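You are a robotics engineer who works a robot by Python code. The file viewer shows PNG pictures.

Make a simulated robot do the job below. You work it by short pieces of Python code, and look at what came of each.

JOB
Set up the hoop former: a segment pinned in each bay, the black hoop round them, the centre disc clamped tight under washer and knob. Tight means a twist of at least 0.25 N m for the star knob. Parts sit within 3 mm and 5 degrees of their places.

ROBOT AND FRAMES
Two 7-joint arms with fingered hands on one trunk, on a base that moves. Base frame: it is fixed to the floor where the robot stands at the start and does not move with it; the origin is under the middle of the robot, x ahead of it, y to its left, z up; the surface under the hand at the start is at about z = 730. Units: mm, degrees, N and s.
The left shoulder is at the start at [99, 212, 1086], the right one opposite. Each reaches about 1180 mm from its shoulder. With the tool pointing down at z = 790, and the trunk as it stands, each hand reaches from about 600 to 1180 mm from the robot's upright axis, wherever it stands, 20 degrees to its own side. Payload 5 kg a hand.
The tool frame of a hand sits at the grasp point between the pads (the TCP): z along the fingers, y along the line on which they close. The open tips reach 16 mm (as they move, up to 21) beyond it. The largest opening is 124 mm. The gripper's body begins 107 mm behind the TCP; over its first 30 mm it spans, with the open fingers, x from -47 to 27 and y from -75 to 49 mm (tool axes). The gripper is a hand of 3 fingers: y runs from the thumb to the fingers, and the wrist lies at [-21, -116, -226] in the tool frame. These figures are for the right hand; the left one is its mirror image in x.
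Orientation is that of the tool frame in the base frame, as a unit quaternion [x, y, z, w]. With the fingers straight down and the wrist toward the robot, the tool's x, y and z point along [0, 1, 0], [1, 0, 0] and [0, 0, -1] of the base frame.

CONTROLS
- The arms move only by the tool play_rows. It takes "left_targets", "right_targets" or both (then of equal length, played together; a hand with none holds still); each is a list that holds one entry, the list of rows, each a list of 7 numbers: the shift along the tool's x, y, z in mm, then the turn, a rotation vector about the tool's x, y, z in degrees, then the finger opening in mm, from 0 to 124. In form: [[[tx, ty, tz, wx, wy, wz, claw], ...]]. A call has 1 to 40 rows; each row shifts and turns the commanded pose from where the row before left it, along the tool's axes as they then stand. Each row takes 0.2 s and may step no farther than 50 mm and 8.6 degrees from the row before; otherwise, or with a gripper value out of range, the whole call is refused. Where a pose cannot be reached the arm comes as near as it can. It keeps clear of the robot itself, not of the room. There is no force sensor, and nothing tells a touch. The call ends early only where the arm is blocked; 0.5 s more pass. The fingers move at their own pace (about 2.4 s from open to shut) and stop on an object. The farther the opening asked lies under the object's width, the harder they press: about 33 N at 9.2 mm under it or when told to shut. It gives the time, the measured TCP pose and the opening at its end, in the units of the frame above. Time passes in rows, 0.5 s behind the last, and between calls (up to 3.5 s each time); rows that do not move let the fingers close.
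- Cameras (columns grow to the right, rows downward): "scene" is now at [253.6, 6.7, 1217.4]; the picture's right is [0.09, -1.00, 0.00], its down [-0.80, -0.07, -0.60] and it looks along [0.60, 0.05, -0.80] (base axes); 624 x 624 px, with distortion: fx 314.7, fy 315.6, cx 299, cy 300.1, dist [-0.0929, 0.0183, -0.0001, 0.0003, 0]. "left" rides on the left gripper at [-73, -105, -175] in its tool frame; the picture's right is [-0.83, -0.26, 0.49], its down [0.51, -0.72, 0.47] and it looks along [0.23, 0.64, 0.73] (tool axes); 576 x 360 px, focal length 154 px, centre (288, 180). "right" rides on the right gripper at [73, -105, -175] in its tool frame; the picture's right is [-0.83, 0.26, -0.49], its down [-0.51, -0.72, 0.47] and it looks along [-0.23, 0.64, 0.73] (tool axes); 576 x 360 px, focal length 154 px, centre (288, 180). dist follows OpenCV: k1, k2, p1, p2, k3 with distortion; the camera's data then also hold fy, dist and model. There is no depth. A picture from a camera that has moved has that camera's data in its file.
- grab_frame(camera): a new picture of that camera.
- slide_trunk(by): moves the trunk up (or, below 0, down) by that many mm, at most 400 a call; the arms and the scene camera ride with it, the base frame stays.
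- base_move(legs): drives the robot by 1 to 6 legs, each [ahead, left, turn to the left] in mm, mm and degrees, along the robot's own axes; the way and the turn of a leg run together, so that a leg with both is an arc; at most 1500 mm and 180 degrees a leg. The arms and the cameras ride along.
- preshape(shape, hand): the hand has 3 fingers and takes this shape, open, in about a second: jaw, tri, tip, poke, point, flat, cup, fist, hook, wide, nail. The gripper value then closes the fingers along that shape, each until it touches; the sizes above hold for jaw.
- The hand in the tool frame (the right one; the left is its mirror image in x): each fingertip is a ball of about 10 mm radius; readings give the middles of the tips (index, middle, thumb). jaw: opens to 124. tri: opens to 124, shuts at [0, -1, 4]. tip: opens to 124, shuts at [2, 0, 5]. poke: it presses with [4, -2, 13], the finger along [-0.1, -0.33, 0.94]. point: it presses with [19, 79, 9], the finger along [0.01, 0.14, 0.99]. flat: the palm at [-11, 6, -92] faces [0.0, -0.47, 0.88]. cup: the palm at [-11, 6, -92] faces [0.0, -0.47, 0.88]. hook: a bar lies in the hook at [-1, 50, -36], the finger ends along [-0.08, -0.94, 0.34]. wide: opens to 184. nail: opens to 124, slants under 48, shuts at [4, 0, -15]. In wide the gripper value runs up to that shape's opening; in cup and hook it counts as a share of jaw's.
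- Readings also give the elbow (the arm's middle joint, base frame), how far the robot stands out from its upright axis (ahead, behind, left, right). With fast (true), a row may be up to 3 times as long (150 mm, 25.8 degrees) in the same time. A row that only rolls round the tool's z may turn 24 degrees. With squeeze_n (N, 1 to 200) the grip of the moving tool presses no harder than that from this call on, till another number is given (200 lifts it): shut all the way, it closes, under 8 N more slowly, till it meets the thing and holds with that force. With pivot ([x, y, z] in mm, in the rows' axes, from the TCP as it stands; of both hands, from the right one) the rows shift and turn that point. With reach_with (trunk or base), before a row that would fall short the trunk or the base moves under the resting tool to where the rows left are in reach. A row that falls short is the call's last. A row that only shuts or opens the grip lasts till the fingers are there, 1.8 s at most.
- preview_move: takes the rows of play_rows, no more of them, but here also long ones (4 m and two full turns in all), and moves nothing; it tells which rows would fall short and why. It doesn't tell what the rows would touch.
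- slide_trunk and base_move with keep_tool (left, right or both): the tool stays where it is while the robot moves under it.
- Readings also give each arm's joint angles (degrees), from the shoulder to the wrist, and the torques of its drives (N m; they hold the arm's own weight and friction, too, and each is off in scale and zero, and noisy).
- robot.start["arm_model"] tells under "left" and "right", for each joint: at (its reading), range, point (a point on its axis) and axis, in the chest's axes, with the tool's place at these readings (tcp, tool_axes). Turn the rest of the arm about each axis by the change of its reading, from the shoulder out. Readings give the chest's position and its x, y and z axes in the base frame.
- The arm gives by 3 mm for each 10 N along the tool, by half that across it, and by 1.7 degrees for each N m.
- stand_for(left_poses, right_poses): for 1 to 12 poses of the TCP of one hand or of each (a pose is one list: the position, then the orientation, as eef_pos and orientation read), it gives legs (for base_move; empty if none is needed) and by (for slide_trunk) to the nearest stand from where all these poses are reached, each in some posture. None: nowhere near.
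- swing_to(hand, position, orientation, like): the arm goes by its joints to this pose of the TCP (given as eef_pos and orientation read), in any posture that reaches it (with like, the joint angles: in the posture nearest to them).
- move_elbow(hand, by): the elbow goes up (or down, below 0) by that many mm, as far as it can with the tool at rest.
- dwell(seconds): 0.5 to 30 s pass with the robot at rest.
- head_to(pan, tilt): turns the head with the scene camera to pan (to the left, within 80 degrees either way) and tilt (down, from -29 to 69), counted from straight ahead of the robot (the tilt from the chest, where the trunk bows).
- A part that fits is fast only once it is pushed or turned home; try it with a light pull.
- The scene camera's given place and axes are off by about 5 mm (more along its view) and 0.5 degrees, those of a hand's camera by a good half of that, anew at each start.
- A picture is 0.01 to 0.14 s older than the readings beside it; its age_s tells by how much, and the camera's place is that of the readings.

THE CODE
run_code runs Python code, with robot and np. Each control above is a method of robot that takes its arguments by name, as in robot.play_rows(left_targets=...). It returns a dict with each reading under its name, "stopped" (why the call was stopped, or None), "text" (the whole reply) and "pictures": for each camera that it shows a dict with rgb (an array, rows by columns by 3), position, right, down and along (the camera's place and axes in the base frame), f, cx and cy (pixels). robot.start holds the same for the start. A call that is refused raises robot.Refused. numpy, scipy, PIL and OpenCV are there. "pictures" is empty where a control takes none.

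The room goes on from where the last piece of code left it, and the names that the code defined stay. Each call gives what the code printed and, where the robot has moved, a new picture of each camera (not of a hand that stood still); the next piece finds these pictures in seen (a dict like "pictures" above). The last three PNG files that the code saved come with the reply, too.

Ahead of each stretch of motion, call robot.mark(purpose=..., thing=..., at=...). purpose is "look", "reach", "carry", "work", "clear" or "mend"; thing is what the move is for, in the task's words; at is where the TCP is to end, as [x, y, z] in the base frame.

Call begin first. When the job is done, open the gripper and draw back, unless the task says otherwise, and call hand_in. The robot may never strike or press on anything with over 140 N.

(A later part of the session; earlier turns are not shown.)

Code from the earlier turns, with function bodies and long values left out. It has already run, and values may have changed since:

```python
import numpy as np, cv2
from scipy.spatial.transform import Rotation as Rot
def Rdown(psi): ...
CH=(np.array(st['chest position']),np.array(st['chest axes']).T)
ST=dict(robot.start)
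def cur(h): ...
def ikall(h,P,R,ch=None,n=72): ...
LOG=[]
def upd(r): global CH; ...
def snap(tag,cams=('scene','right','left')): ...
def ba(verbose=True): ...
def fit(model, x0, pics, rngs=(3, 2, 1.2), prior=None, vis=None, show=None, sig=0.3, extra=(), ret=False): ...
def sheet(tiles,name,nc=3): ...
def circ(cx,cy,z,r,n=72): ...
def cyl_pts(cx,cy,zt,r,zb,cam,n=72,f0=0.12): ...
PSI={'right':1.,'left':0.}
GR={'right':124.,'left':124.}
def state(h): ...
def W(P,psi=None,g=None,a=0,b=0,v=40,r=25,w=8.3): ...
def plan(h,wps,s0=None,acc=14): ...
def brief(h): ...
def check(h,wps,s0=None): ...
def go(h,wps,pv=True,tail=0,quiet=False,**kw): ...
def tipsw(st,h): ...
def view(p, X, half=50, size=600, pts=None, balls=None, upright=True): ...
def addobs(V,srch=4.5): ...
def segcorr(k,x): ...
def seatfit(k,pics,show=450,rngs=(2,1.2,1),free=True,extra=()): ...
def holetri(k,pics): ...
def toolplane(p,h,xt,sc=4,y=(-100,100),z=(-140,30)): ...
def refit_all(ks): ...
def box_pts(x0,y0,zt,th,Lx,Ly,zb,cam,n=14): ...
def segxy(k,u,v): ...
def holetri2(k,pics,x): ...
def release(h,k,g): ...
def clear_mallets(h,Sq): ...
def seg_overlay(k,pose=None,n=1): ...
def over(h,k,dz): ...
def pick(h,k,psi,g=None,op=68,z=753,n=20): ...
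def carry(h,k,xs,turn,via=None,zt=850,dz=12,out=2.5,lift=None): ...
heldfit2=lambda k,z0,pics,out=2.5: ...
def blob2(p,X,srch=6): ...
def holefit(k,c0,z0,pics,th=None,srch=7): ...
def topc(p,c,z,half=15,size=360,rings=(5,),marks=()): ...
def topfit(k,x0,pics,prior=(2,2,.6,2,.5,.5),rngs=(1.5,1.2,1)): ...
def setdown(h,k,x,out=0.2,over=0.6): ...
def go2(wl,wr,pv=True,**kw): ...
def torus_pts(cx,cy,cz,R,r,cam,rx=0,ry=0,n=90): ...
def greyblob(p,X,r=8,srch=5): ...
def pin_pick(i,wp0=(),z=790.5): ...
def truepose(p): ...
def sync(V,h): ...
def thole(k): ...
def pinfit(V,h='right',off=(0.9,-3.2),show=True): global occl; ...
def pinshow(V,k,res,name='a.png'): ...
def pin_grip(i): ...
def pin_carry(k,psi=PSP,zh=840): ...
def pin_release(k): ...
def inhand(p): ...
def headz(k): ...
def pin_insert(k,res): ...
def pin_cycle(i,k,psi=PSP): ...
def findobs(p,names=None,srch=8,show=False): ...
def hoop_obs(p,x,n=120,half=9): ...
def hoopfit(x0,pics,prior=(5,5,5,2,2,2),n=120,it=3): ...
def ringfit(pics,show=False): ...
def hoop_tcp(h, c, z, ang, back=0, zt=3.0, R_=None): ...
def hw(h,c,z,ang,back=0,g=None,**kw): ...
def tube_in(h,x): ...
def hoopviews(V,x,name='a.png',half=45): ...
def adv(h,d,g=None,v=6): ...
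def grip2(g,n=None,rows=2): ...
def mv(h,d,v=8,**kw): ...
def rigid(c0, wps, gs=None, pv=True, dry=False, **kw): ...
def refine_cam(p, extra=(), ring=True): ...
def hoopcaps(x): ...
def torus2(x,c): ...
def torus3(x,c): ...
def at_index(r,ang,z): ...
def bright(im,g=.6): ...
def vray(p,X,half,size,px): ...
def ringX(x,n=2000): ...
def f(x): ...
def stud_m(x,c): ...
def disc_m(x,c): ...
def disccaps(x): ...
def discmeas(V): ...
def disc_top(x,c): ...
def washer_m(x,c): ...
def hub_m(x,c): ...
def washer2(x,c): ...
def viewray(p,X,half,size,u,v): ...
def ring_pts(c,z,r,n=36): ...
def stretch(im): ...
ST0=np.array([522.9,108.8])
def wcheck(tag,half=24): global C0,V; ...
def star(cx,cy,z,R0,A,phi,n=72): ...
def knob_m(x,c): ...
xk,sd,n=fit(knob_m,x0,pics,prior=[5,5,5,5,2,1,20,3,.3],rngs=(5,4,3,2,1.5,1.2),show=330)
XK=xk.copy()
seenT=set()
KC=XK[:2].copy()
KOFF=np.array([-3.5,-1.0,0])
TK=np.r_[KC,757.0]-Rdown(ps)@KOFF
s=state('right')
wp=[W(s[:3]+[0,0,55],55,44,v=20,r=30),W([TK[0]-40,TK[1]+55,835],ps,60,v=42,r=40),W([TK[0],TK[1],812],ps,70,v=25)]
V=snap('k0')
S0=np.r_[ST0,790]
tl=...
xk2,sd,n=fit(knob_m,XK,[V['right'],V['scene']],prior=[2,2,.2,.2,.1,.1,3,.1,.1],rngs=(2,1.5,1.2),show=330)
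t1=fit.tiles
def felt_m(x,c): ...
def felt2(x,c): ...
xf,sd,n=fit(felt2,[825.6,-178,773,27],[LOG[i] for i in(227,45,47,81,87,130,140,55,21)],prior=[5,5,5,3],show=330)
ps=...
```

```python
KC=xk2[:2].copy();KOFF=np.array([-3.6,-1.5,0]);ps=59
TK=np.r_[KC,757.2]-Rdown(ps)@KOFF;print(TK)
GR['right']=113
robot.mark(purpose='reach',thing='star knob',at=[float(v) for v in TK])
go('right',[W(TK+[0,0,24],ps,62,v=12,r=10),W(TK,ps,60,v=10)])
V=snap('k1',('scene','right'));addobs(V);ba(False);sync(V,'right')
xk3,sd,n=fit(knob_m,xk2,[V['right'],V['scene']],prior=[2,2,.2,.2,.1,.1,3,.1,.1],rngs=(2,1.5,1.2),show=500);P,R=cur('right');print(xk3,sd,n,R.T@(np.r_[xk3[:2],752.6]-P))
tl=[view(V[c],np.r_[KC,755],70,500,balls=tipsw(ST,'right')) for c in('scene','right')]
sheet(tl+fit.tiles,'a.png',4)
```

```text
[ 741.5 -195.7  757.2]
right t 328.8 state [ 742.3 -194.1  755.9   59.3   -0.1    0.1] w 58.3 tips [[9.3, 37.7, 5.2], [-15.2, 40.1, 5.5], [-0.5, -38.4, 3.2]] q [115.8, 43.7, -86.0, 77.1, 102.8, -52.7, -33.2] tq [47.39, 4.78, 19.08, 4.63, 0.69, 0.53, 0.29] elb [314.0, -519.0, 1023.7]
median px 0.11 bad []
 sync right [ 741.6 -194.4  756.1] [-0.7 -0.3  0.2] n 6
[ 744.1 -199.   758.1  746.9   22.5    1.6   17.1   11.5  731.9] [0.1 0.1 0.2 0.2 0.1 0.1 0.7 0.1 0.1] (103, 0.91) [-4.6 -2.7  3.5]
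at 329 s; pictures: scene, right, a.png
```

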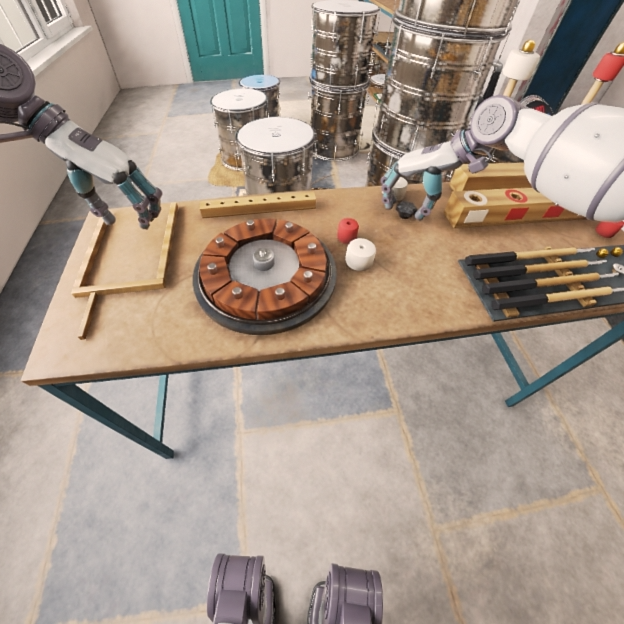

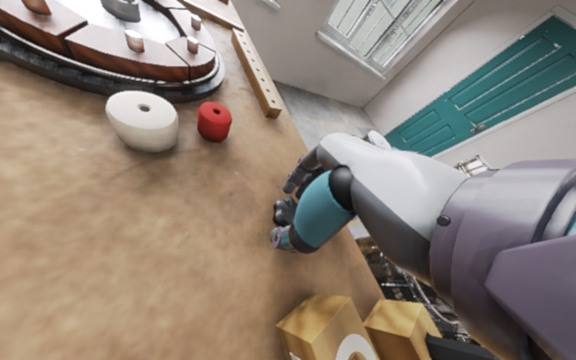

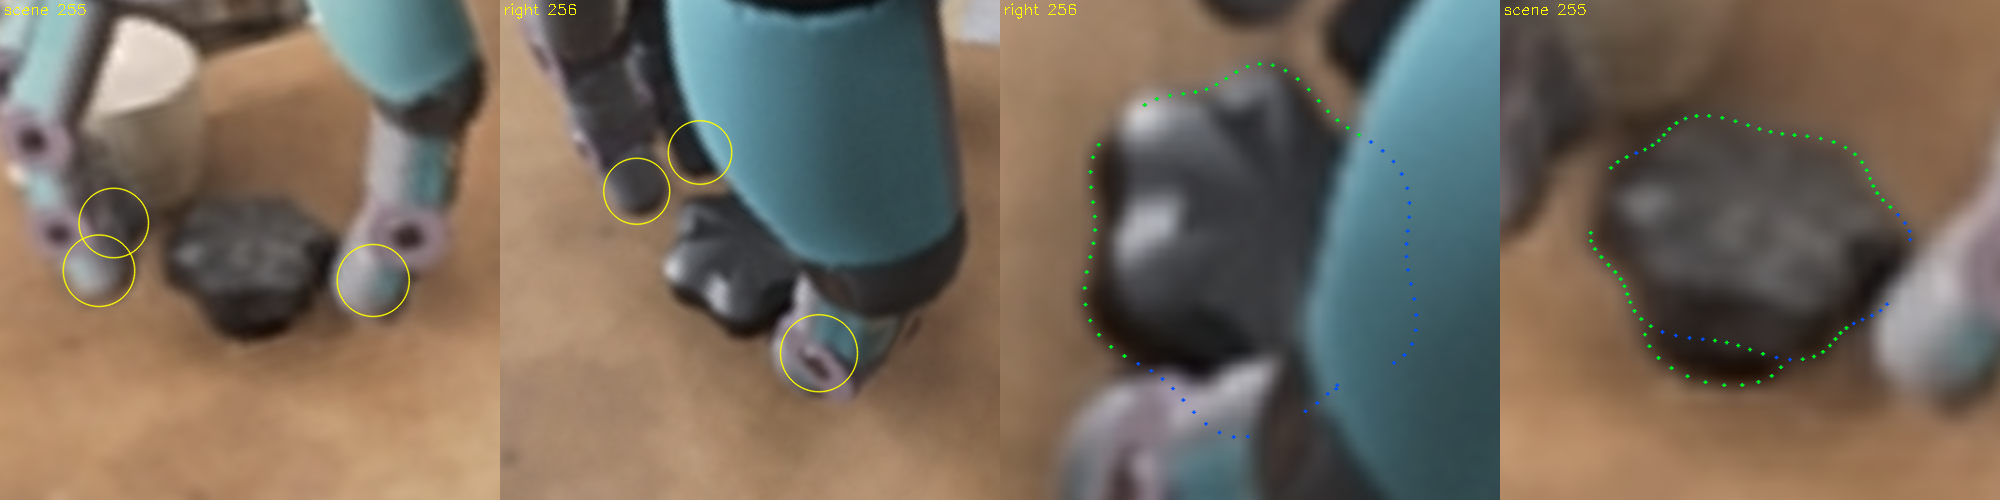

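```python
r=upd(robot.play_rows(right_targets=[[[-0.7,-1.2,-1.5,0,0,0,54],[0,0,0,0,0,0,0],[0,0,0,0,0,0,0]]],squeeze_n=20));GR['right']=0;brief('right')
V=snap('k2',('scene','right'));addobs(V);ba(False);sync(V,'right')
xk4,sd,n=fit(knob_m,xk3,[V['right'],V['scene']],prior=[2,2,.2,.2,.1,.1,5,.1,.1],rngs=(2,1.5,1.2),show=500);P,R=cur('right');print(xk4,sd,n,R.T@(np.r_[xk4[:2],752.6]-P))
tl=[view(V[c],np.r_[KC,755],50,500,balls=tipsw(ST,'right')) for c in('scene','right')]
sheet(tl+fit.tiles,'a.png',4)
```

```text
right t 330.5 state [ 740.7 -194.7  757.5   59.3   -0.1    0.1] w 39.1 tips [[8.8, 27.1, 4.8], [-15.7, 29.1, 3.8], [-0.9, -30.0, 3.2]] q [115.9, 43.8, -85.9, 77.1, 102.8, -52.8, -33.3] tq [46.95, 5.58, 20.16, 2.4, 1.02, 0.49, 0.49] elb [313.2, -516.0, 1021.4]
median px 0.11 bad []
 sync right [ 741.5 -195.6  756.8] [ 0.8 -0.9 -0.7] n 6
[ 745.3 -197.6  758.1  746.9   22.4    1.6   16.6   11.6  731.8] [0.2 0.1 0.2 0.2 0.1 0.1 0.8 0.1 0.1] (78, 0.85) [-4.3  0.2  4.2]
at 330 s; pictures: scene, right, a.png
```

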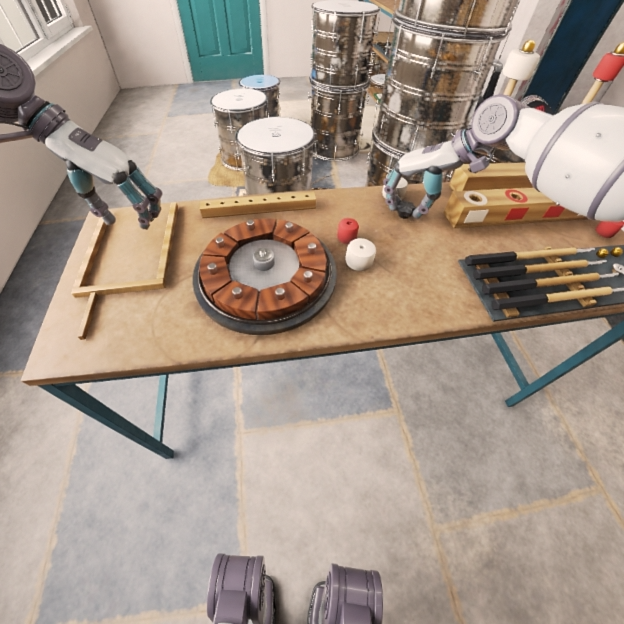

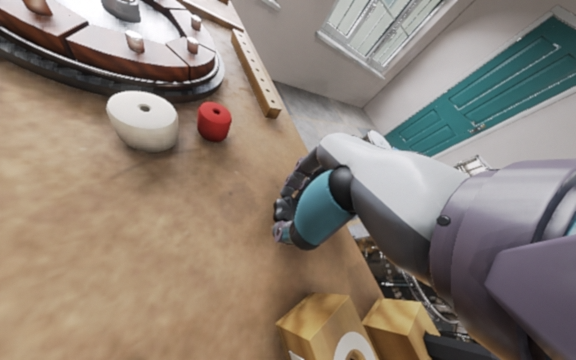

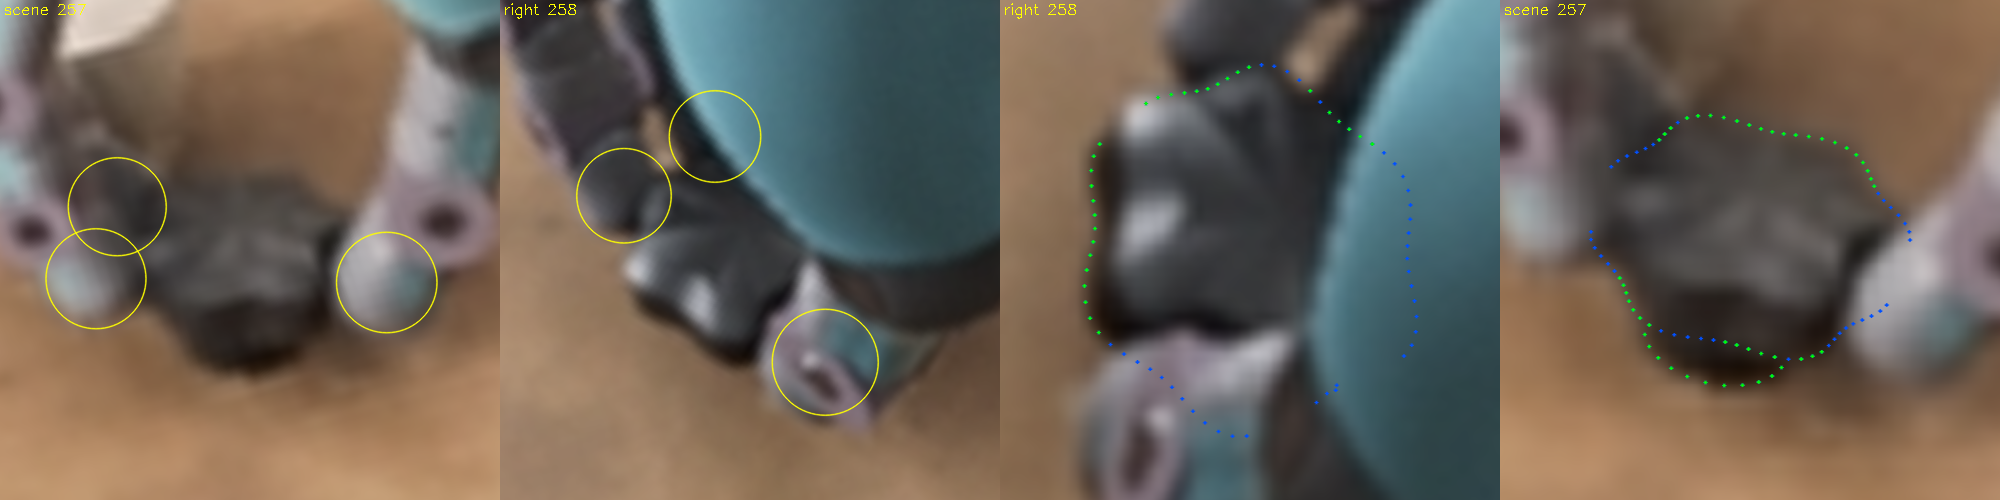

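```python
am=robot.start['arm_model']['right'];print(am.keys() if isinstance(am,dict) else type(am))
print(am)
KOFF=np.array([-4.3,0.0,0])
def KT(ps,z): return np.r_[ST0,z]-Rdown(ps)@KOFF
for ps in(120,150,170,180,195):
    wp=[W([738,-190,815],59,0,v=20,r=40),W(KT(ps,850),ps,0),W(KT(ps,826),ps,0)]
    print(ps,check('right',wp)[:400])
```

```text
dict_keys(['at', 'range', 'point', 'axis', 'slides', 'tcp', 'tool_axes'])
{'at': [127.53, 32.87, -63.75, 106.28, -117.31, 102.13, -116.49], 'range': [[-66.0, 170.0], [-23.0, 147.0], [-147.0, 147.0], [2.0, 144.0], [-164.0, 164.0], [-115.0, 115.0], [-172.0, 172.0]], 'point': [[20.0, -128.0, 0.0], [20.0, -211.7, 0.0], [115.6, -289.6, 73.4], [342.8, -444.3, 268.0], [356.4, -331.8, 359.7], [333.9, -69.0, 503.2], [386.6, -69.0, 487.3]], 'axis': [[0.0, -1.0, 0.0], [0.6092, 0.0, -0.793], [0.666, -0.5428, 0.5117], [-0.7367, -0.3715, 0.565], [-0.0748, 0.8752, 0.4779], [-0.2591, 0.4458, -0.8568], [0.9572, -0.0003, -0.2896]], 'slides': [False, False, False, False, False, False, False], 'tcp': [560.5, -47.7, 389.5], 'tool_axes': [[0.0002, 1.0, -0.0004], [0.8073, 0.0001, 0.5902], [0.5902, -0.0004, -0.8073]]}
120 every row is in reach
150 every row is in reach
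170 every row is in reach
180 every row is in reach
195 every row is in reach
at 330 s; pictures: scene
```

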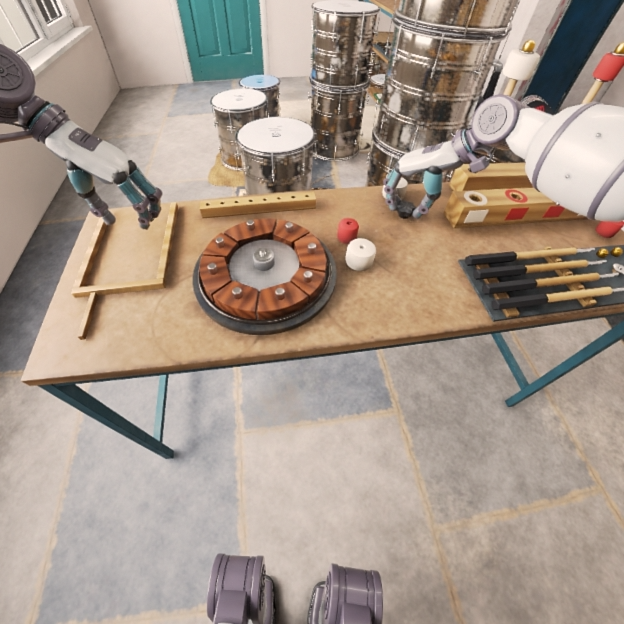

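```python
ch=CH
qprev=np.array([123.4,30.9,-93.4,112.0,66.7,-53.9,33.0])
def follow(pss,q0):
    out=[]
    for ps in pss:
        Q,E,m=ikall('right',KT(ps,822),Rdown(ps),n=360)
        if len(Q)==0: print(ps,'none');continue
        ok=m>0;w=np.array([1,1,1,1,.3,.3,.3]);i=np.argmin(np.where(ok,(((Q-q0)*w)**2).sum(1)+0.2*(E[:,2]-1055)**2,1e12));q0=Q[i]
        P=KT(ps,822);R=Rdown(ps);cam=P+R@[73,-105,-175];wr=P+R@[-21,-116,-226];d=E[i]-wr;t=np.clip((cam-wr)@d/(d@d),0,1)
        print(ps,np.round(Q[i]),np.round(E[i]),round(m[i]),'cam-forearm',round(np.linalg.norm(wr+t*d-cam)))
follow(range(55,215,15),qprev);print();follow(range(55,-111,-15),qprev)
print([(p['tag'],round(np.degrees(np.arctan2(*Rot.from_quat(p['st']['right_orientation']).as_matrix()[1::-1,1]))),np.round(p['st']['right_joint angles']).tolist()) for p in LOG if p['cam']=='right' and p['tag'].startswith('over')])
```

```text
55 [123.  31. -91. 114.  67. -57.  34.] [ 378. -429. 1058.] 30 cam-forearm 108
70 [123.  31. -90. 110.  80. -52.  11.] [ 376. -431. 1059.] 34 cam-forearm 108
85 [122.  31. -90. 105.  94. -53. -13.] [ 380. -425. 1055.] 39 cam-forearm 107
100 [122.  29. -89. 100. 106. -57. -34.] [ 387. -410. 1054.] 44 cam-forearm 99
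115 [122.  26. -89.  95. 115. -65. -53.] [ 396. -388. 1055.] 48 cam-forearm 86
130 [122.  22. -89.  90. 120. -74. -68.] [ 405. -362. 1053.] 41 cam-forearm 69
145 [122.  19. -89.  85. 123. -83. -82.] [ 414. -332. 1054.] 32 cam-forearm 56
160 [122.  15. -89.  80. 123. -92. -94.] [ 421. -301. 1053.] 23 cam-forearm 52
175 [ 123.   11.  -89.   77.  122. -101. -106.] [ 426. -272. 1055.] 14 cam-forearm 60
190 [ 122.    8.  -89.   75.  118. -109. -118.] [ 428. -247. 1053.] 6 cam-forearm 71
205 [ 123.    6.  -90.   75.  114. -115. -130.] [ 429. -226. 1056.] 0 cam-forearm 84

55 [123.  31. -91. 114.  67. -57.  34.] [ 378. -429. 1058.] 30 cam-forearm 108
40 [122.  30. -90. 116.  57. -65.  53.] [ 383. -417. 1053.] 28 cam-forearm 108
25 [122.  27. -90. 117.  51. -75.  70.] [ 392. -397. 1052.] 27 cam-forearm 108
10 [122.  24. -91. 117.  49. -86.  85.] [ 402. -371. 1055.] 27 cam-forearm 108
-5 [123.  20. -91. 115.  50. -95.  99.] [ 412. -341. 1058.] 20 cam-forearm 108
-20 [ 123.   16.  -91.  112.   52. -105.  112.] [ 419. -311. 1055.] 10 cam-forearm 108
-35 [ 123.   13.  -91.  108.   56. -112.  125.] [ 424. -282. 1055.] 3 cam-forearm 108
-50 [ 127.    9.  -95.  103.   66. -115.  140.] [ 429. -255. 1086.] 0 cam-forearm 108
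-65 [ 131.    6.  -99.   98.   78. -114.  154.] [ 429. -230. 1117.] 1 cam-forearm 108
-80 [ 133.    4. -102.   93.   87. -115.  166.] [ 428. -211. 1131.] 0 cam-forearm 108
-95 [ 151.   -5. -125.   87.  115.  -95.  172.] [ 390. -140. 1264.] 0 cam-forearm 108
-110 [ 133.    2. -103.   83.  -75.  114.   10.] [ 428. -195. 1134.] 1 cam-forearm 107
[('overG', 75, [110.0, 18.0, -79.0, 96.0, 75.0, -60.0, 0.0]), ('overC', 66, [142.0, 24.0, -118.0, 120.0, 65.0, -34.0, 45.0]), ('overD', 26, [140.0, 28.0, -115.0, 129.0, 51.0, -62.0, 88.0]), ('overF', 65, [142.0, 38.0, -121.0, 120.0, 76.0, -31.0, 24.0]), ('overE', 73, [132.0, 30.0, -107.0, 96.0, 100.0, -38.0, -12.0]), ('overA', 25, [143.0, 14.0, -120.0, 101.0, 61.0, -47.0, 80.0]), ('overB', 108, [127.0, 34.0, -101.0, 95.0, 122.0, -57.0, -60.0]), ('overpinE', 58, [148.0, 27.0, -121.0, 101.0, 98.0, -31.0, 13.0]), ('overpinB', 58, [148.0, 36.0, -120.0, 112.0, 89.0, -33.0, 19.0]), ('overpinF', 58, [148.0, 39.0, -118.0, 122.0, 78.0, -36.0, 32.0]), ('overpinD', 58, [146.0, 35.0, -114.0, 127.0, 70.0, -41.0, 45.0]), ('overpinC', 58, [147.0, 24.0, -114.0, 123.0, 67.0, -41.0, 54.0]), ('overpinL', 72, [144.0, 18.0, -112.0, 108.0, 88.0, -34.0, 22.0]), ('overpinG', 68, [141.0, 17.0, -110.0, 98.0, 92.0, -36.0, 16.0]), ('overpinA', 62, [140.0, 20.0, -111.0, 95.0, 94.0, -36.0, 12.0]), ('overH', 90, [101.0, 51.0, -75.0, 106.0, 129.0, -43.0, -64.0])]
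at 330 s; pictures: none, as the robot has not moved
```

```python
s=state('right');T=KT(120,829.5)
robot.mark(purpose='carry',thing='star knob',at=[float(v) for v in T])
wp=[W([s[0]-2,s[1]+2,822],59,0,v=22,r=35),W(T+[15,-22,24],114,0,v=40,r=30),W(T+[0,0,12],120,0,v=18,r=8),W(T,120,0,v=8)]
print(clear_mallets('right',plan('right',wp)))
go('right',wp)
def kcheck(tag,phi=None,half=45,prior=(2,2,1.5,1.5,.1,.1,6,.1,1.5)):
    global V,XKN
    V=snap(tag);addobs(V);ba(False)
    for c in V: refine_cam(V[c])
    sync(V,'right');P,R=cur('right');c=P+R@KOFF;ps=state('right')[3]
    phi=ps+(16.6-59.3) if phi is None else phi
    def km(x,cp): return knob_m([x[0],x[1],x[2]+5.6,x[2]-5.6,22.5,1.75,x[3],11.5,x[2]-20.7],cp)
    x,sd,n=fit(km,[c[0],c[1],P[2]-4.2,phi],list(V.values()),prior=[2,2,2,6],rngs=(2,1.5,1.2),show=500)
    print('knob',x,sd,n,'in tool',R.T@(x[:3]-P),'bottom',x[2]-21.1);XKN=x
    tl=[bright(view(V[c],np.r_[ST0,x[2]-12],half,500,pts=[np.r_[ST0,800.6],np.r_[ST0,790]])) for c in V]
    sheet(tl+fit.tiles,'a.png',3)
kcheck('k3')
```

```text
(array([ 75.7, 218.9, 165.1, 111.6, 200. ]), array([1, 2, 0, 2, 0]))
right t 333.9 state [518.1 106.5 829.9 120.3   0.    0. ] w 37.0 tips [[8.8, 27.1, 4.8], [-15.7, 29.1, 3.8], [0.2, -29.8, 2.7]] q [118.7, 24.5, -83.4, 93.1, 113.5, -71.6, -56.3] tq [45.2, 2.53, 20.93, 2.67, 1.47, 0.36, 0.49] elb [394.2, -377.6, 1030.0]
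median px 0.11 bad []
 sync right [517.4 106.4 830.5] [-0.7 -0.1  0.6] n 2
knob [521.7 108.7 825.9  78.5] [0.1 0.1 0.1 0.7] (106, 0.77) in tool [-4.9 -0.2  4.7] bottom 804.7931799921541
at 334 s; pictures: scene, right, a.png
```

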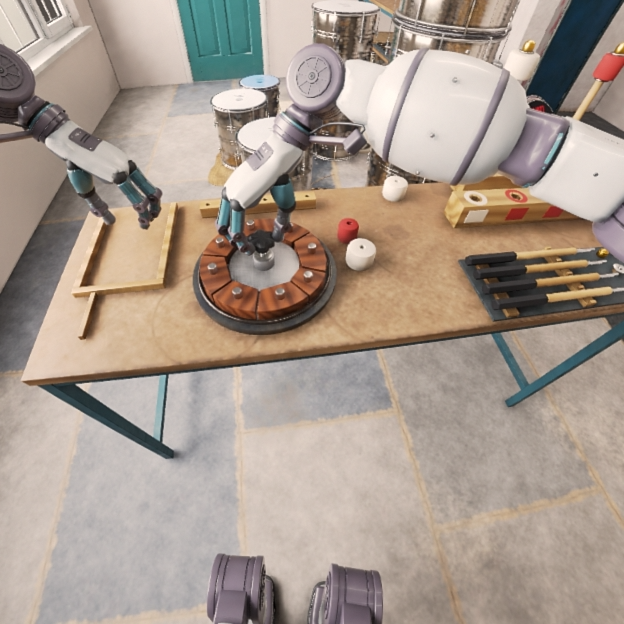

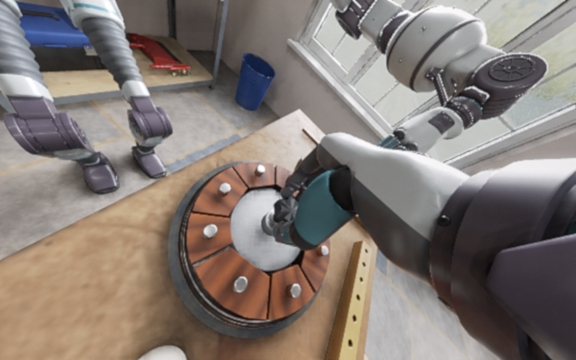

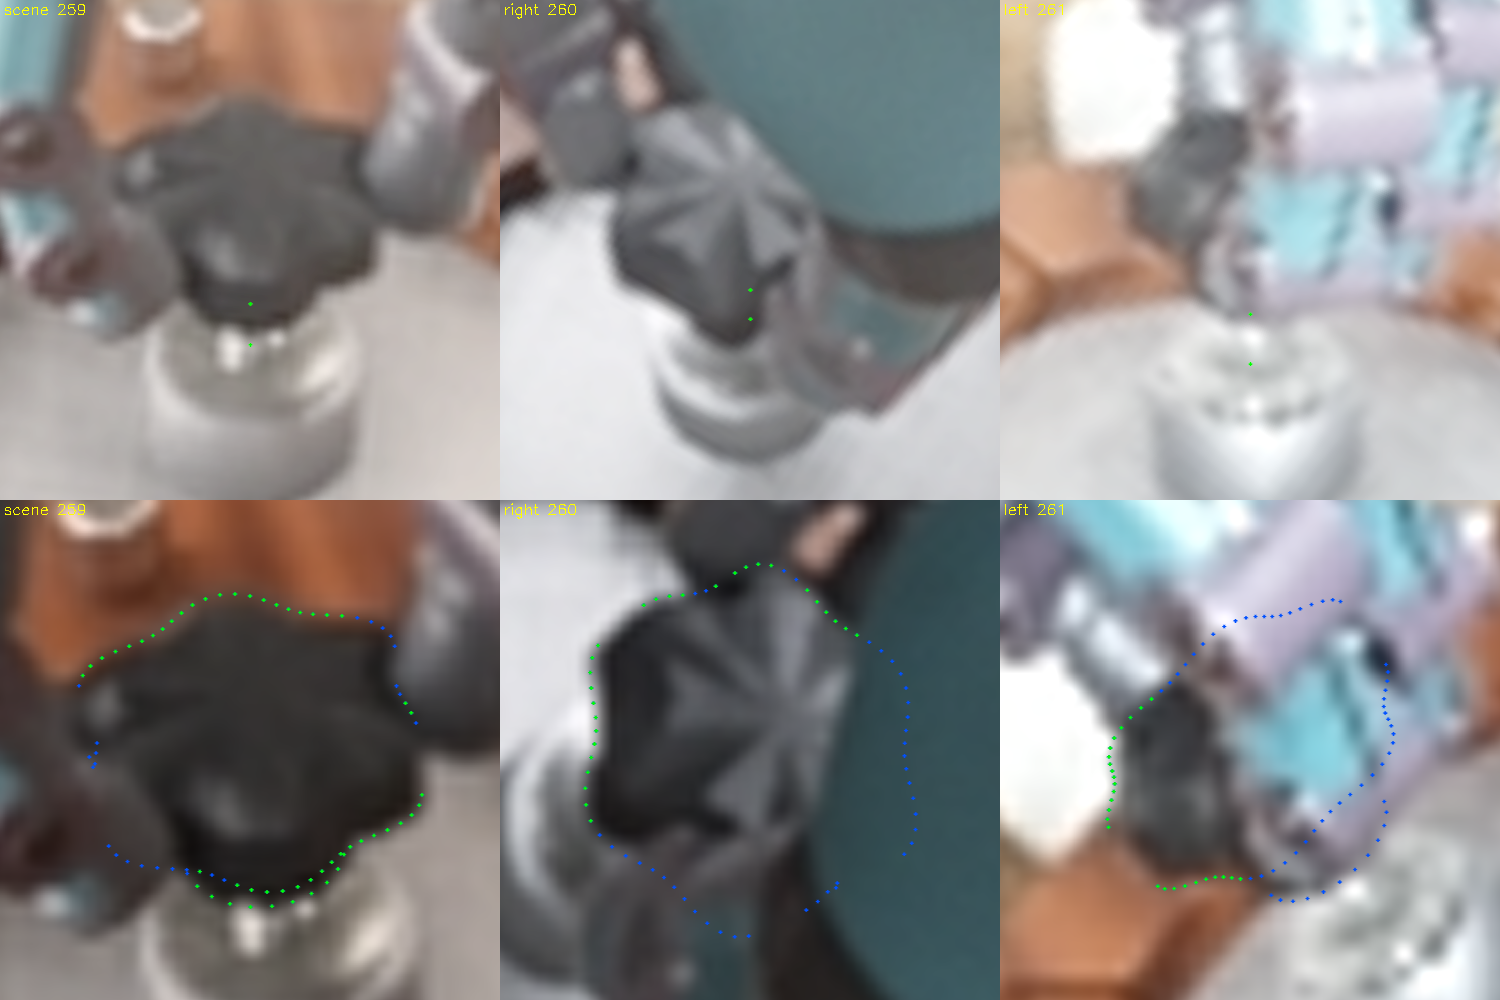

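```python
r=upd(robot.play_rows(right_targets=[[[-1.05,-0.5,1.0,0,0,0,0],[0,0,2,0,0,0,0],[0,0,2,0,0,0,0],[0,0,1.5,0,0,0,0]]]));brief('right')
kcheck('k4')
```

```text
right t 334.9 state [519.9 105.3 824.  120.2  -0.1   0.1] w 37.0 tips [[8.8, 27.1, 4.8], [-15.7, 29.1, 3.8], [0.2, -29.8, 2.7]] q [118.2, 24.5, -83.5, 92.8, 113.3, -71.5, -56.7] tq [44.9, 1.75, 20.78, 2.86, 1.14, -0.01, 0.02] elb [395.2, -379.9, 1028.3]
median px 0.11 bad []
 sync right [519.3 105.7 825.2] [-0.6  0.4  1.2] n 2
knob [523.5 107.9 820.5  78.3] [0.1 0.1 0.1 0.8] (101, 0.76) in tool [-4.7 -0.2  4.7] bottom 799.3906881144429
at 335 s; pictures: scene, right, a.png
```

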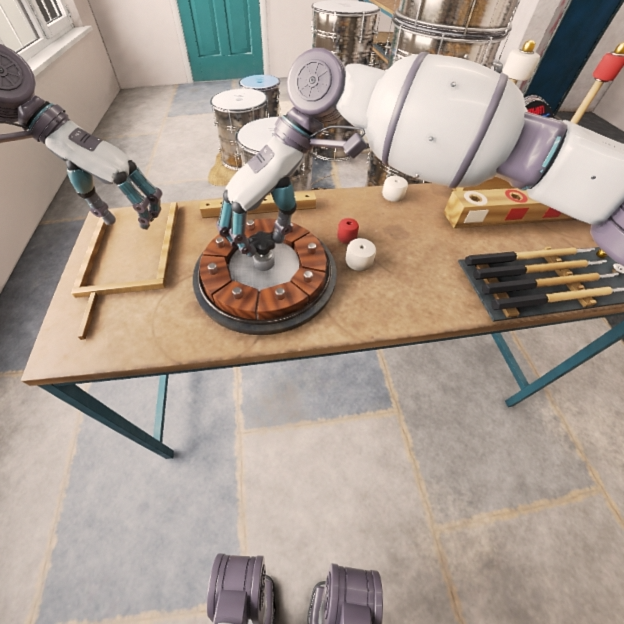

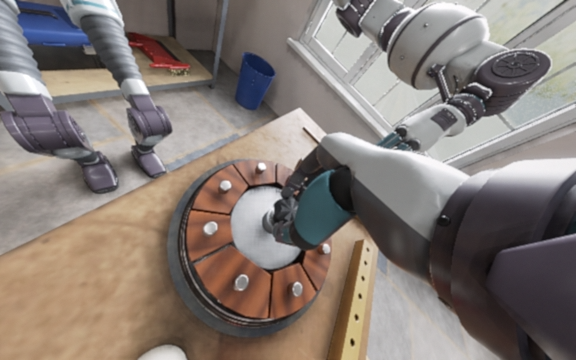

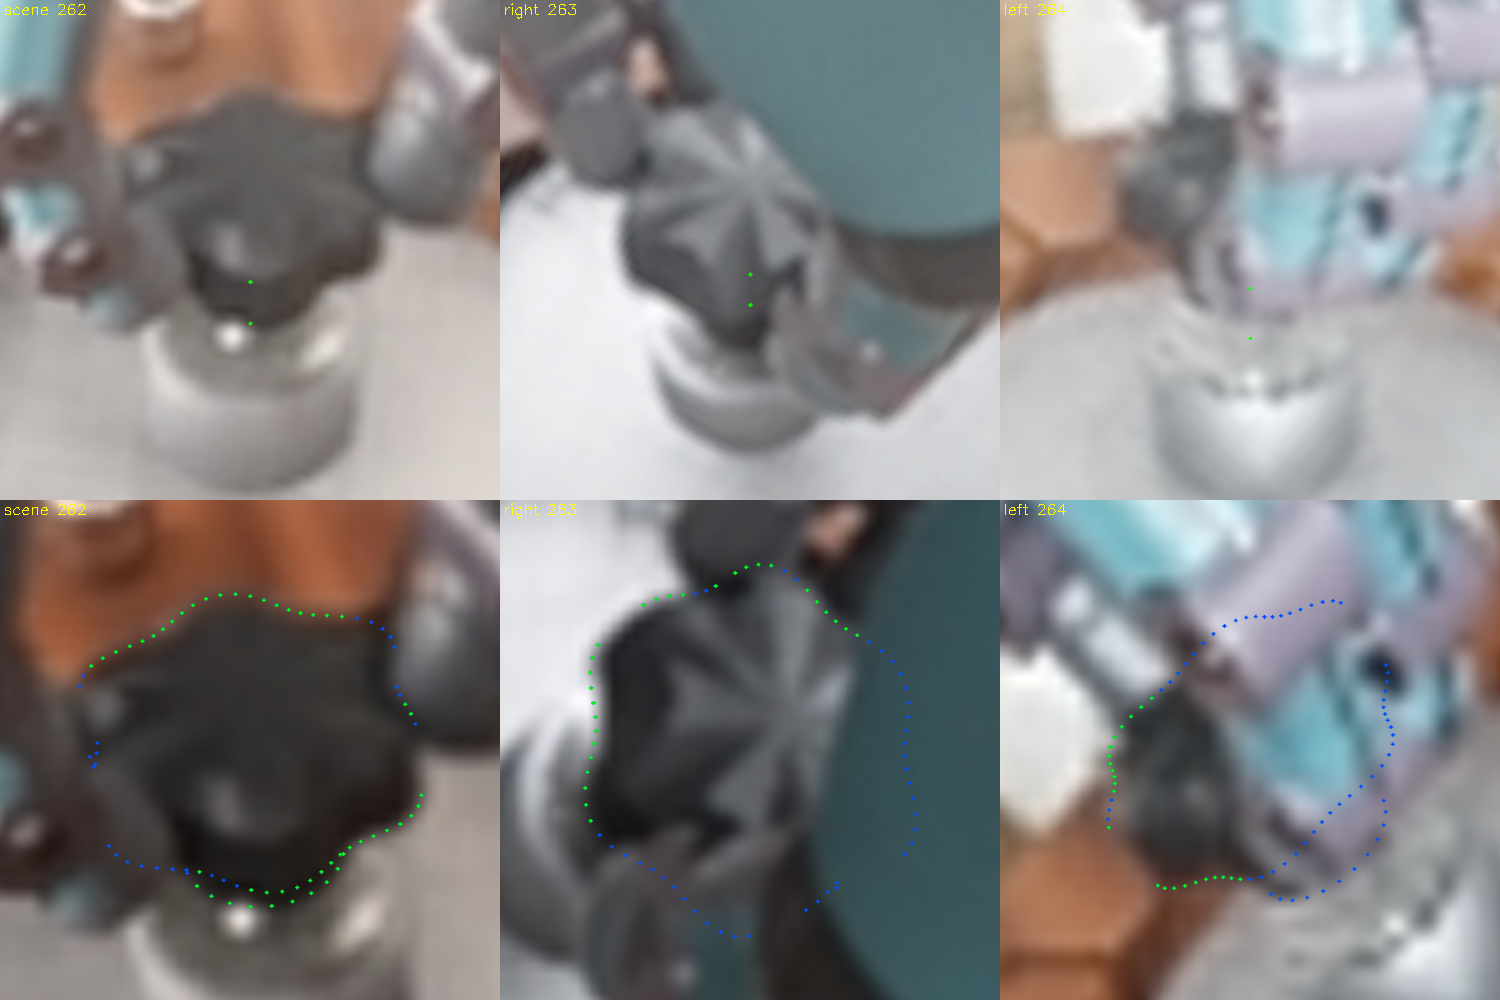

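```python
r=upd(robot.play_rows(right_targets=[[[0,0.8,0.8,0,0,0,0],[0,0,1.5,0,0,0,0],[0,0,1.2,0,0,0,0]]]));brief('right')
kcheck('k5')
```

```text
right t 335.6 state [518.5 106.9 821.5 120.3  -0.2  -0.1] w 36.5 tips [[8.8, 27.1, 4.8], [-15.7, 29.1, 3.8], [0.2, -29.8, 2.7]] q [117.9, 24.4, -83.5, 92.7, 113.1, -71.3, -56.8] tq [41.79, 0.91, 17.06, 4.0, 0.79, 0.29, 0.2] elb [396.4, -378.1, 1025.1]
median px 0.11 bad []
 sync right [518.6 106.7 822.2] [ 0.1 -0.2  0.7] n 2
knob [522.7 109.3 817.4  78.3] [0.1 0.2 0.2 0.8] (95, 0.65) in tool [-4.9  0.2  4.8] bottom 796.294979735662
at 336 s; pictures: scene, right, a.png
```

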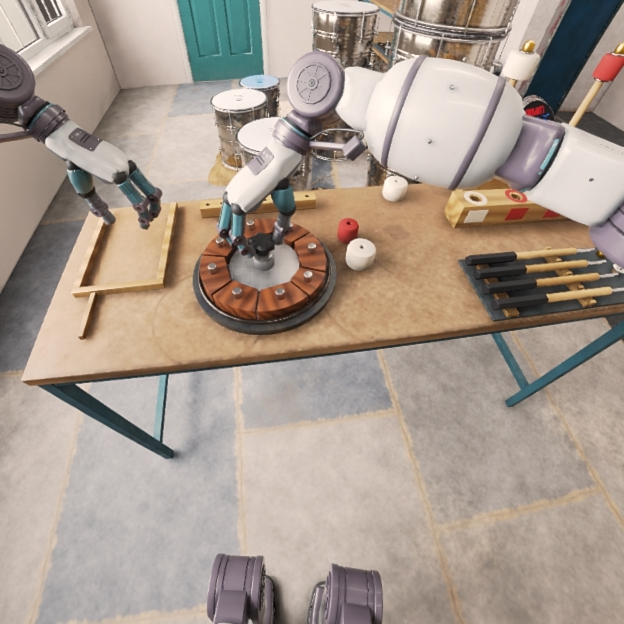

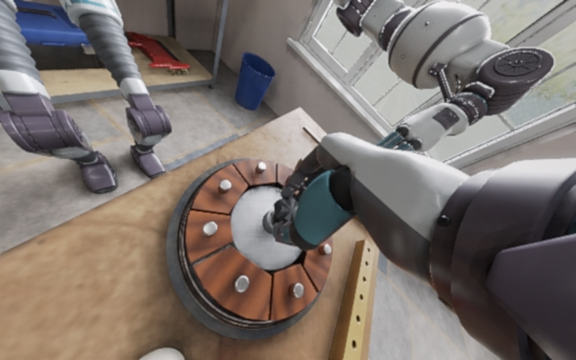

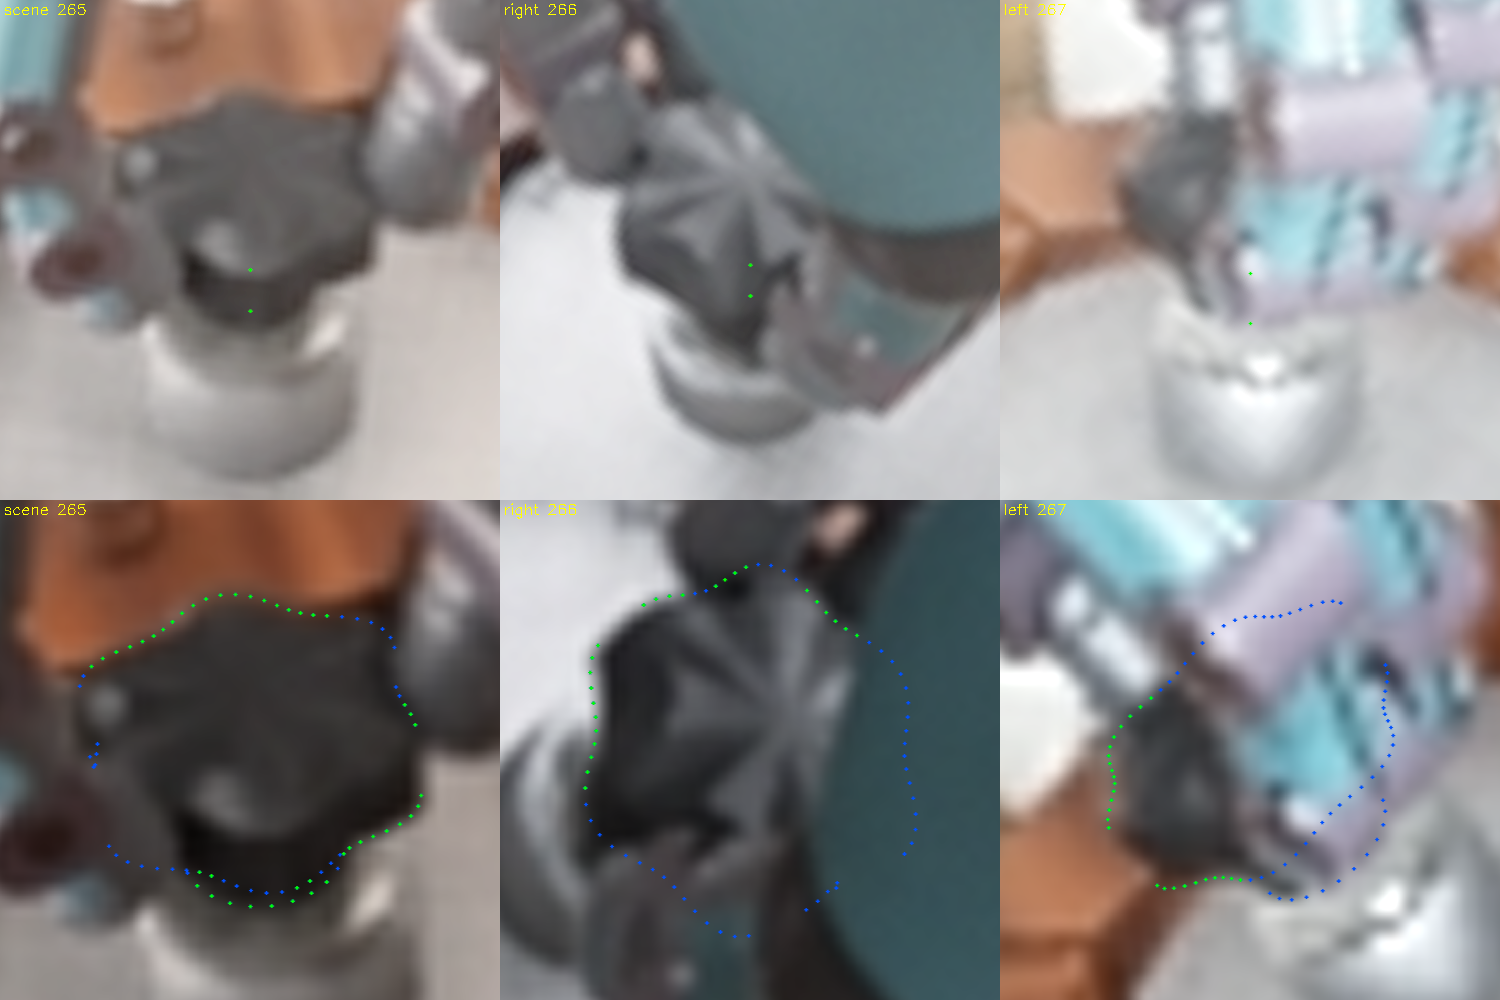

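```python
def tryp(rows,**kw):
    try: return robot.preview_move(right_targets=[rows],**kw)['text'][:600]
    except Exception as e: return 'REFUSED '+str(e)[:400]
print(tryp([[0,0,0.05,0,0,8.2,0]]*22,pivot=[-4.8,0,0]))
print(tryp([[0,0,0,0,0,20,0]]*9,pivot=[-4.8,0,0]))
print(tryp([[0,0,0,0,0,20,0]]*12,pivot=[-4.8,0,0]))
print(tryp([[0,0,0,0,0,-15,0]]*4,pivot=[-4.8,0,0]))
print([k for k in ST.keys()])
```

```text
every row is in reach
right fingertips at the last pose, as now bent (base frame): [[549.0, 92.0, 813.0], [528.0, 78.0, 814.0], [513.0, 137.0, 815.0]]
every row is in reach
right fingertips at the last pose, as now bent (base frame): [[549.0, 92.0, 815.0], [528.0, 78.0, 816.0], [513.0, 137.0, 817.0]]
every row is in reach
right fingertips at the last pose, as now bent (base frame): [[522.0, 78.0, 815.0], [499.0, 89.0, 816.0], [543.0, 132.0, 817.0]]
every row is in reach
right fingertips at the last pose, as now bent (base frame): [[497.0, 95.0, 815.0], [494.0, 120.0, 816.0], [553.0, 104.0, 817.0]]
['stopped', 'text', 't', 'left_eef_pos', 'left_orientation', 'left_width', 'left_shape', 'left_fingertips', 'left_joint angles', 'left_joint torques', 'left_elbow', 'right_eef_pos', 'right_orientation', 'right_width', 'right_shape', 'right_fingertips', 'right_joint angles', 'right_joint torques', 'right_elbow', 'trunk travel left (down, up)', 'robot x, y, heading', 'stands out', 'chest position', 'chest axes', 'head pan, tilt', 'pictures', 'arm_model', "right joints allow a turn about the tool's z of", "left joints allow a turn about the tool's z of"]
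at 336 s; pictures: scene
```

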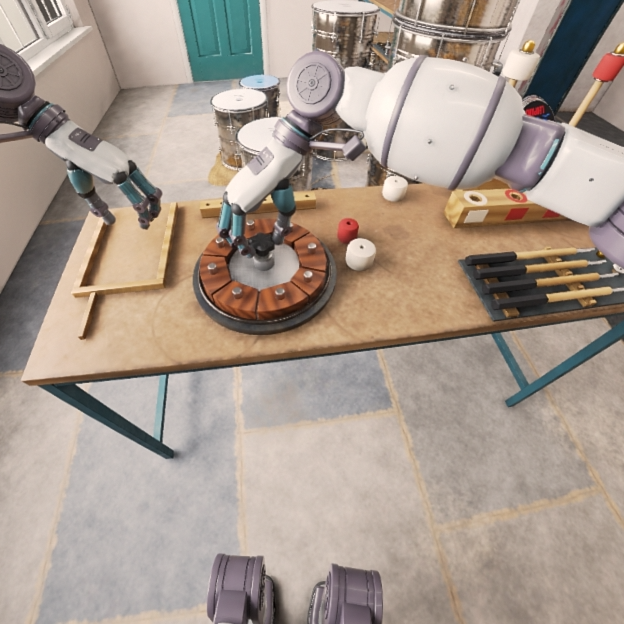

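```python
print(ST["right joints allow a turn about the tool's z of"])
robot.mark(purpose='work',thing='star knob',at=[float(v) for v in KT(-60,821)])
an=[4,7]+[8.5]*19+[5,2.5];print(sum(an))
r=upd(robot.play_rows(right_targets=[[[0,0,1.2*a/180,0,0,a,0] for a in an]],pivot=[-4.8,0,0]));PSI['right']-=180;print(r['stopped']);brief('right')
kcheck('k6')
```

```text
[200.0, -130.0]
180.0
None
right t 340.7 state [528.5 111.1 820.7 -60.   -0.1   0.2] w 36.8 tips [[9.2, 26.2, 5.4], [-15.3, 28.3, 4.2], [0.2, -29.8, 2.7]] q [137.1, 5.4, -106.8, 99.2, 80.8, -105.4, 151.0] tq [41.59, 6.72, 13.8, -2.73, -0.22, -2.02, 0.19] elb [419.6, -224.4, 1170.0]
median px 0.11 bad []
 sync right [527.7 110.4 821. ] [-0.8 -0.7  0.3] n 4
knob [ 522.8  108.7  816.2 -102.8] [0.1 0.1 0.1 0.6] (113, 0.87) in tool [-5.1 -1.   4.8] bottom 795.0620468519834
at 341 s; pictures: scene, right, a.png
```

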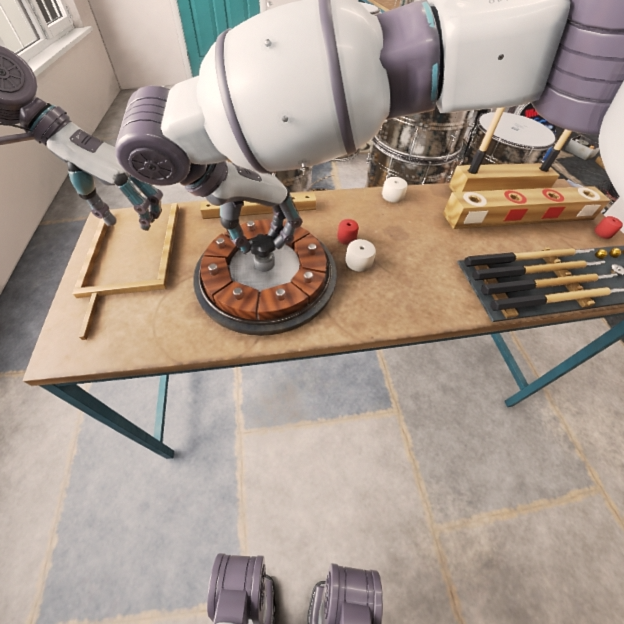

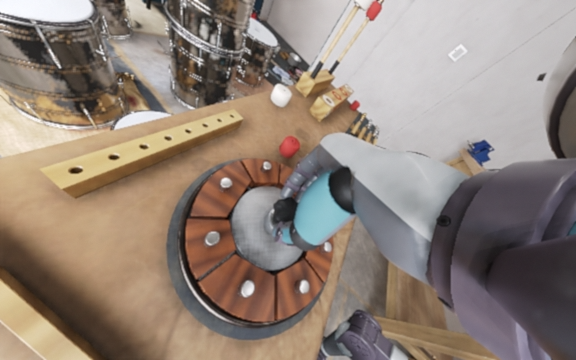

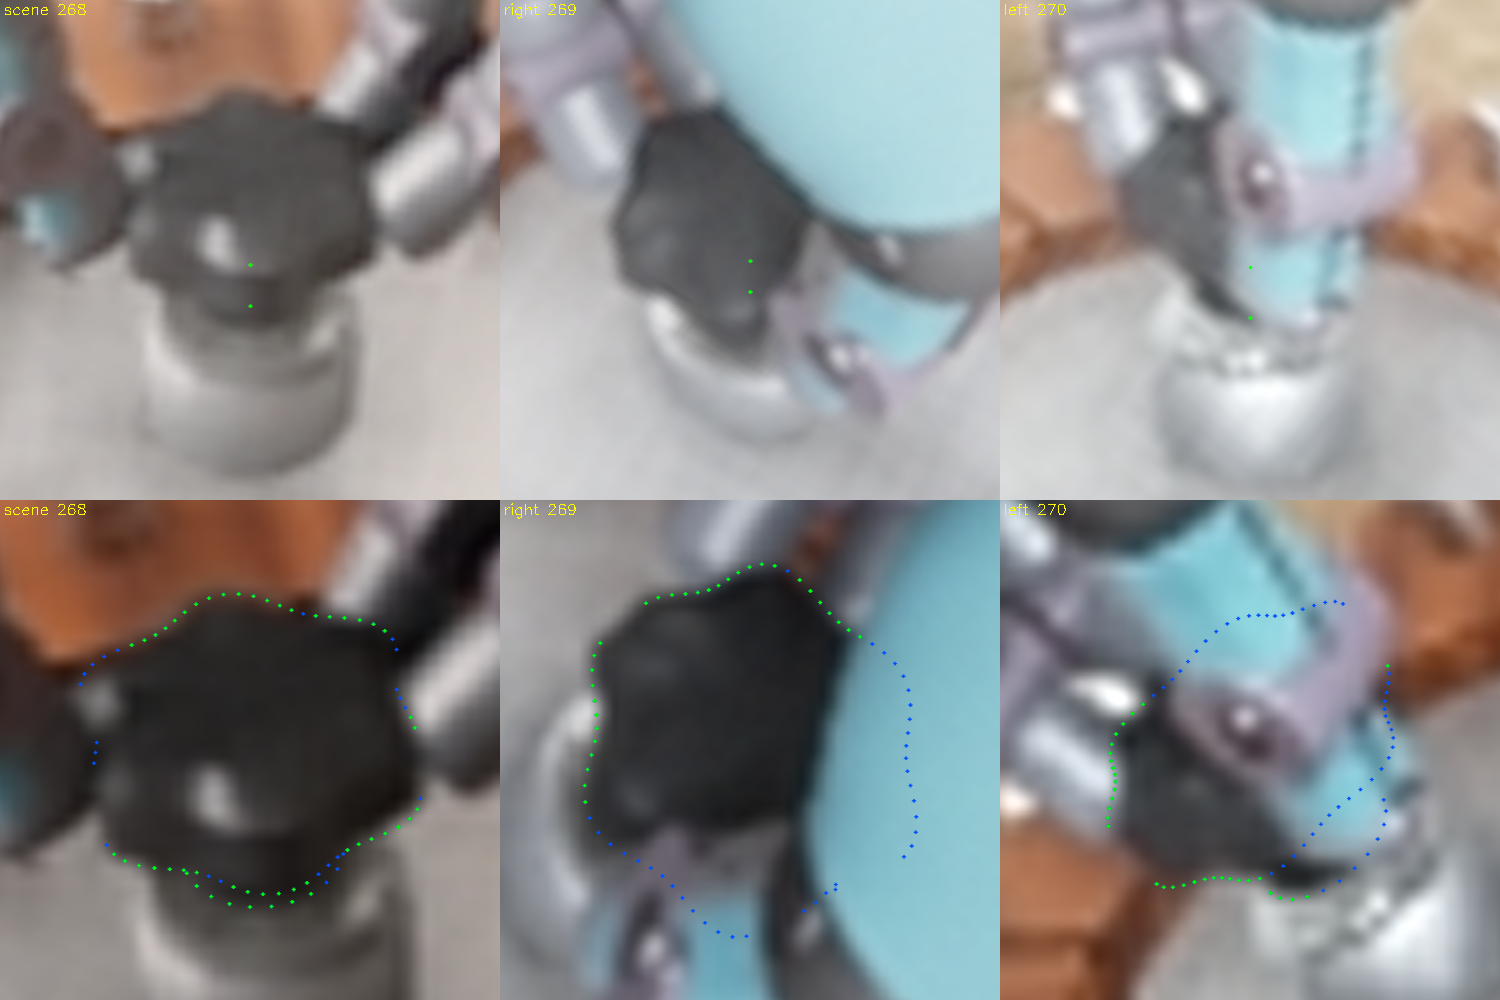

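```python
PIV=[-4.8,-0.5,0]
def back(total=180,g=56,dz=0.0):
    n=int(np.ceil((total-49)/23));an=[8.5,16]+[(total-49)/n]*n+[16,8.5]
    rows=[[0,0,0,0,0,0,g]]+[[0,0,0,0,0,-a,g] for a in an];rows[-1][2]=dz
    robot.mark(purpose='reach',thing='star knob',at=[float(v) for v in KT(PSI['right']+total,state('right')[2])])
    r=upd(robot.play_rows(right_targets=[rows],pivot=PIV));PSI['right']+=total;GR['right']=g;print(r['stopped']);brief('right')
back()
kcheck('k7',phi=77.2)
```

```text
None
right t 345.4 state [517.8 106.9 819.6 120.   -0.3   0.1] w 55.8 tips [[9.0, 36.8, 4.7], [-14.7, 38.0, 4.5], [0.2, -39.4, 4.5]] q [127.1, 24.4, -96.5, 92.7, 122.9, -63.0, -61.5] tq [45.2, 1.0, 18.94, 1.16, 1.31, 0.06, 0.29] elb [400.1, -377.1, 1090.6]
median px 0.11 bad []
 sync right [518.3 106.9 818.6] [ 0.5  0.  -1. ] n 2
knob [523.1 109.1 816.6  77.9] [0.1 0.1 0.1 0.6] (130, 0.75) in tool [-5.3 -0.5  2. ] bottom 795.4785764275881
at 345 s; pictures: scene, right, a.png
```

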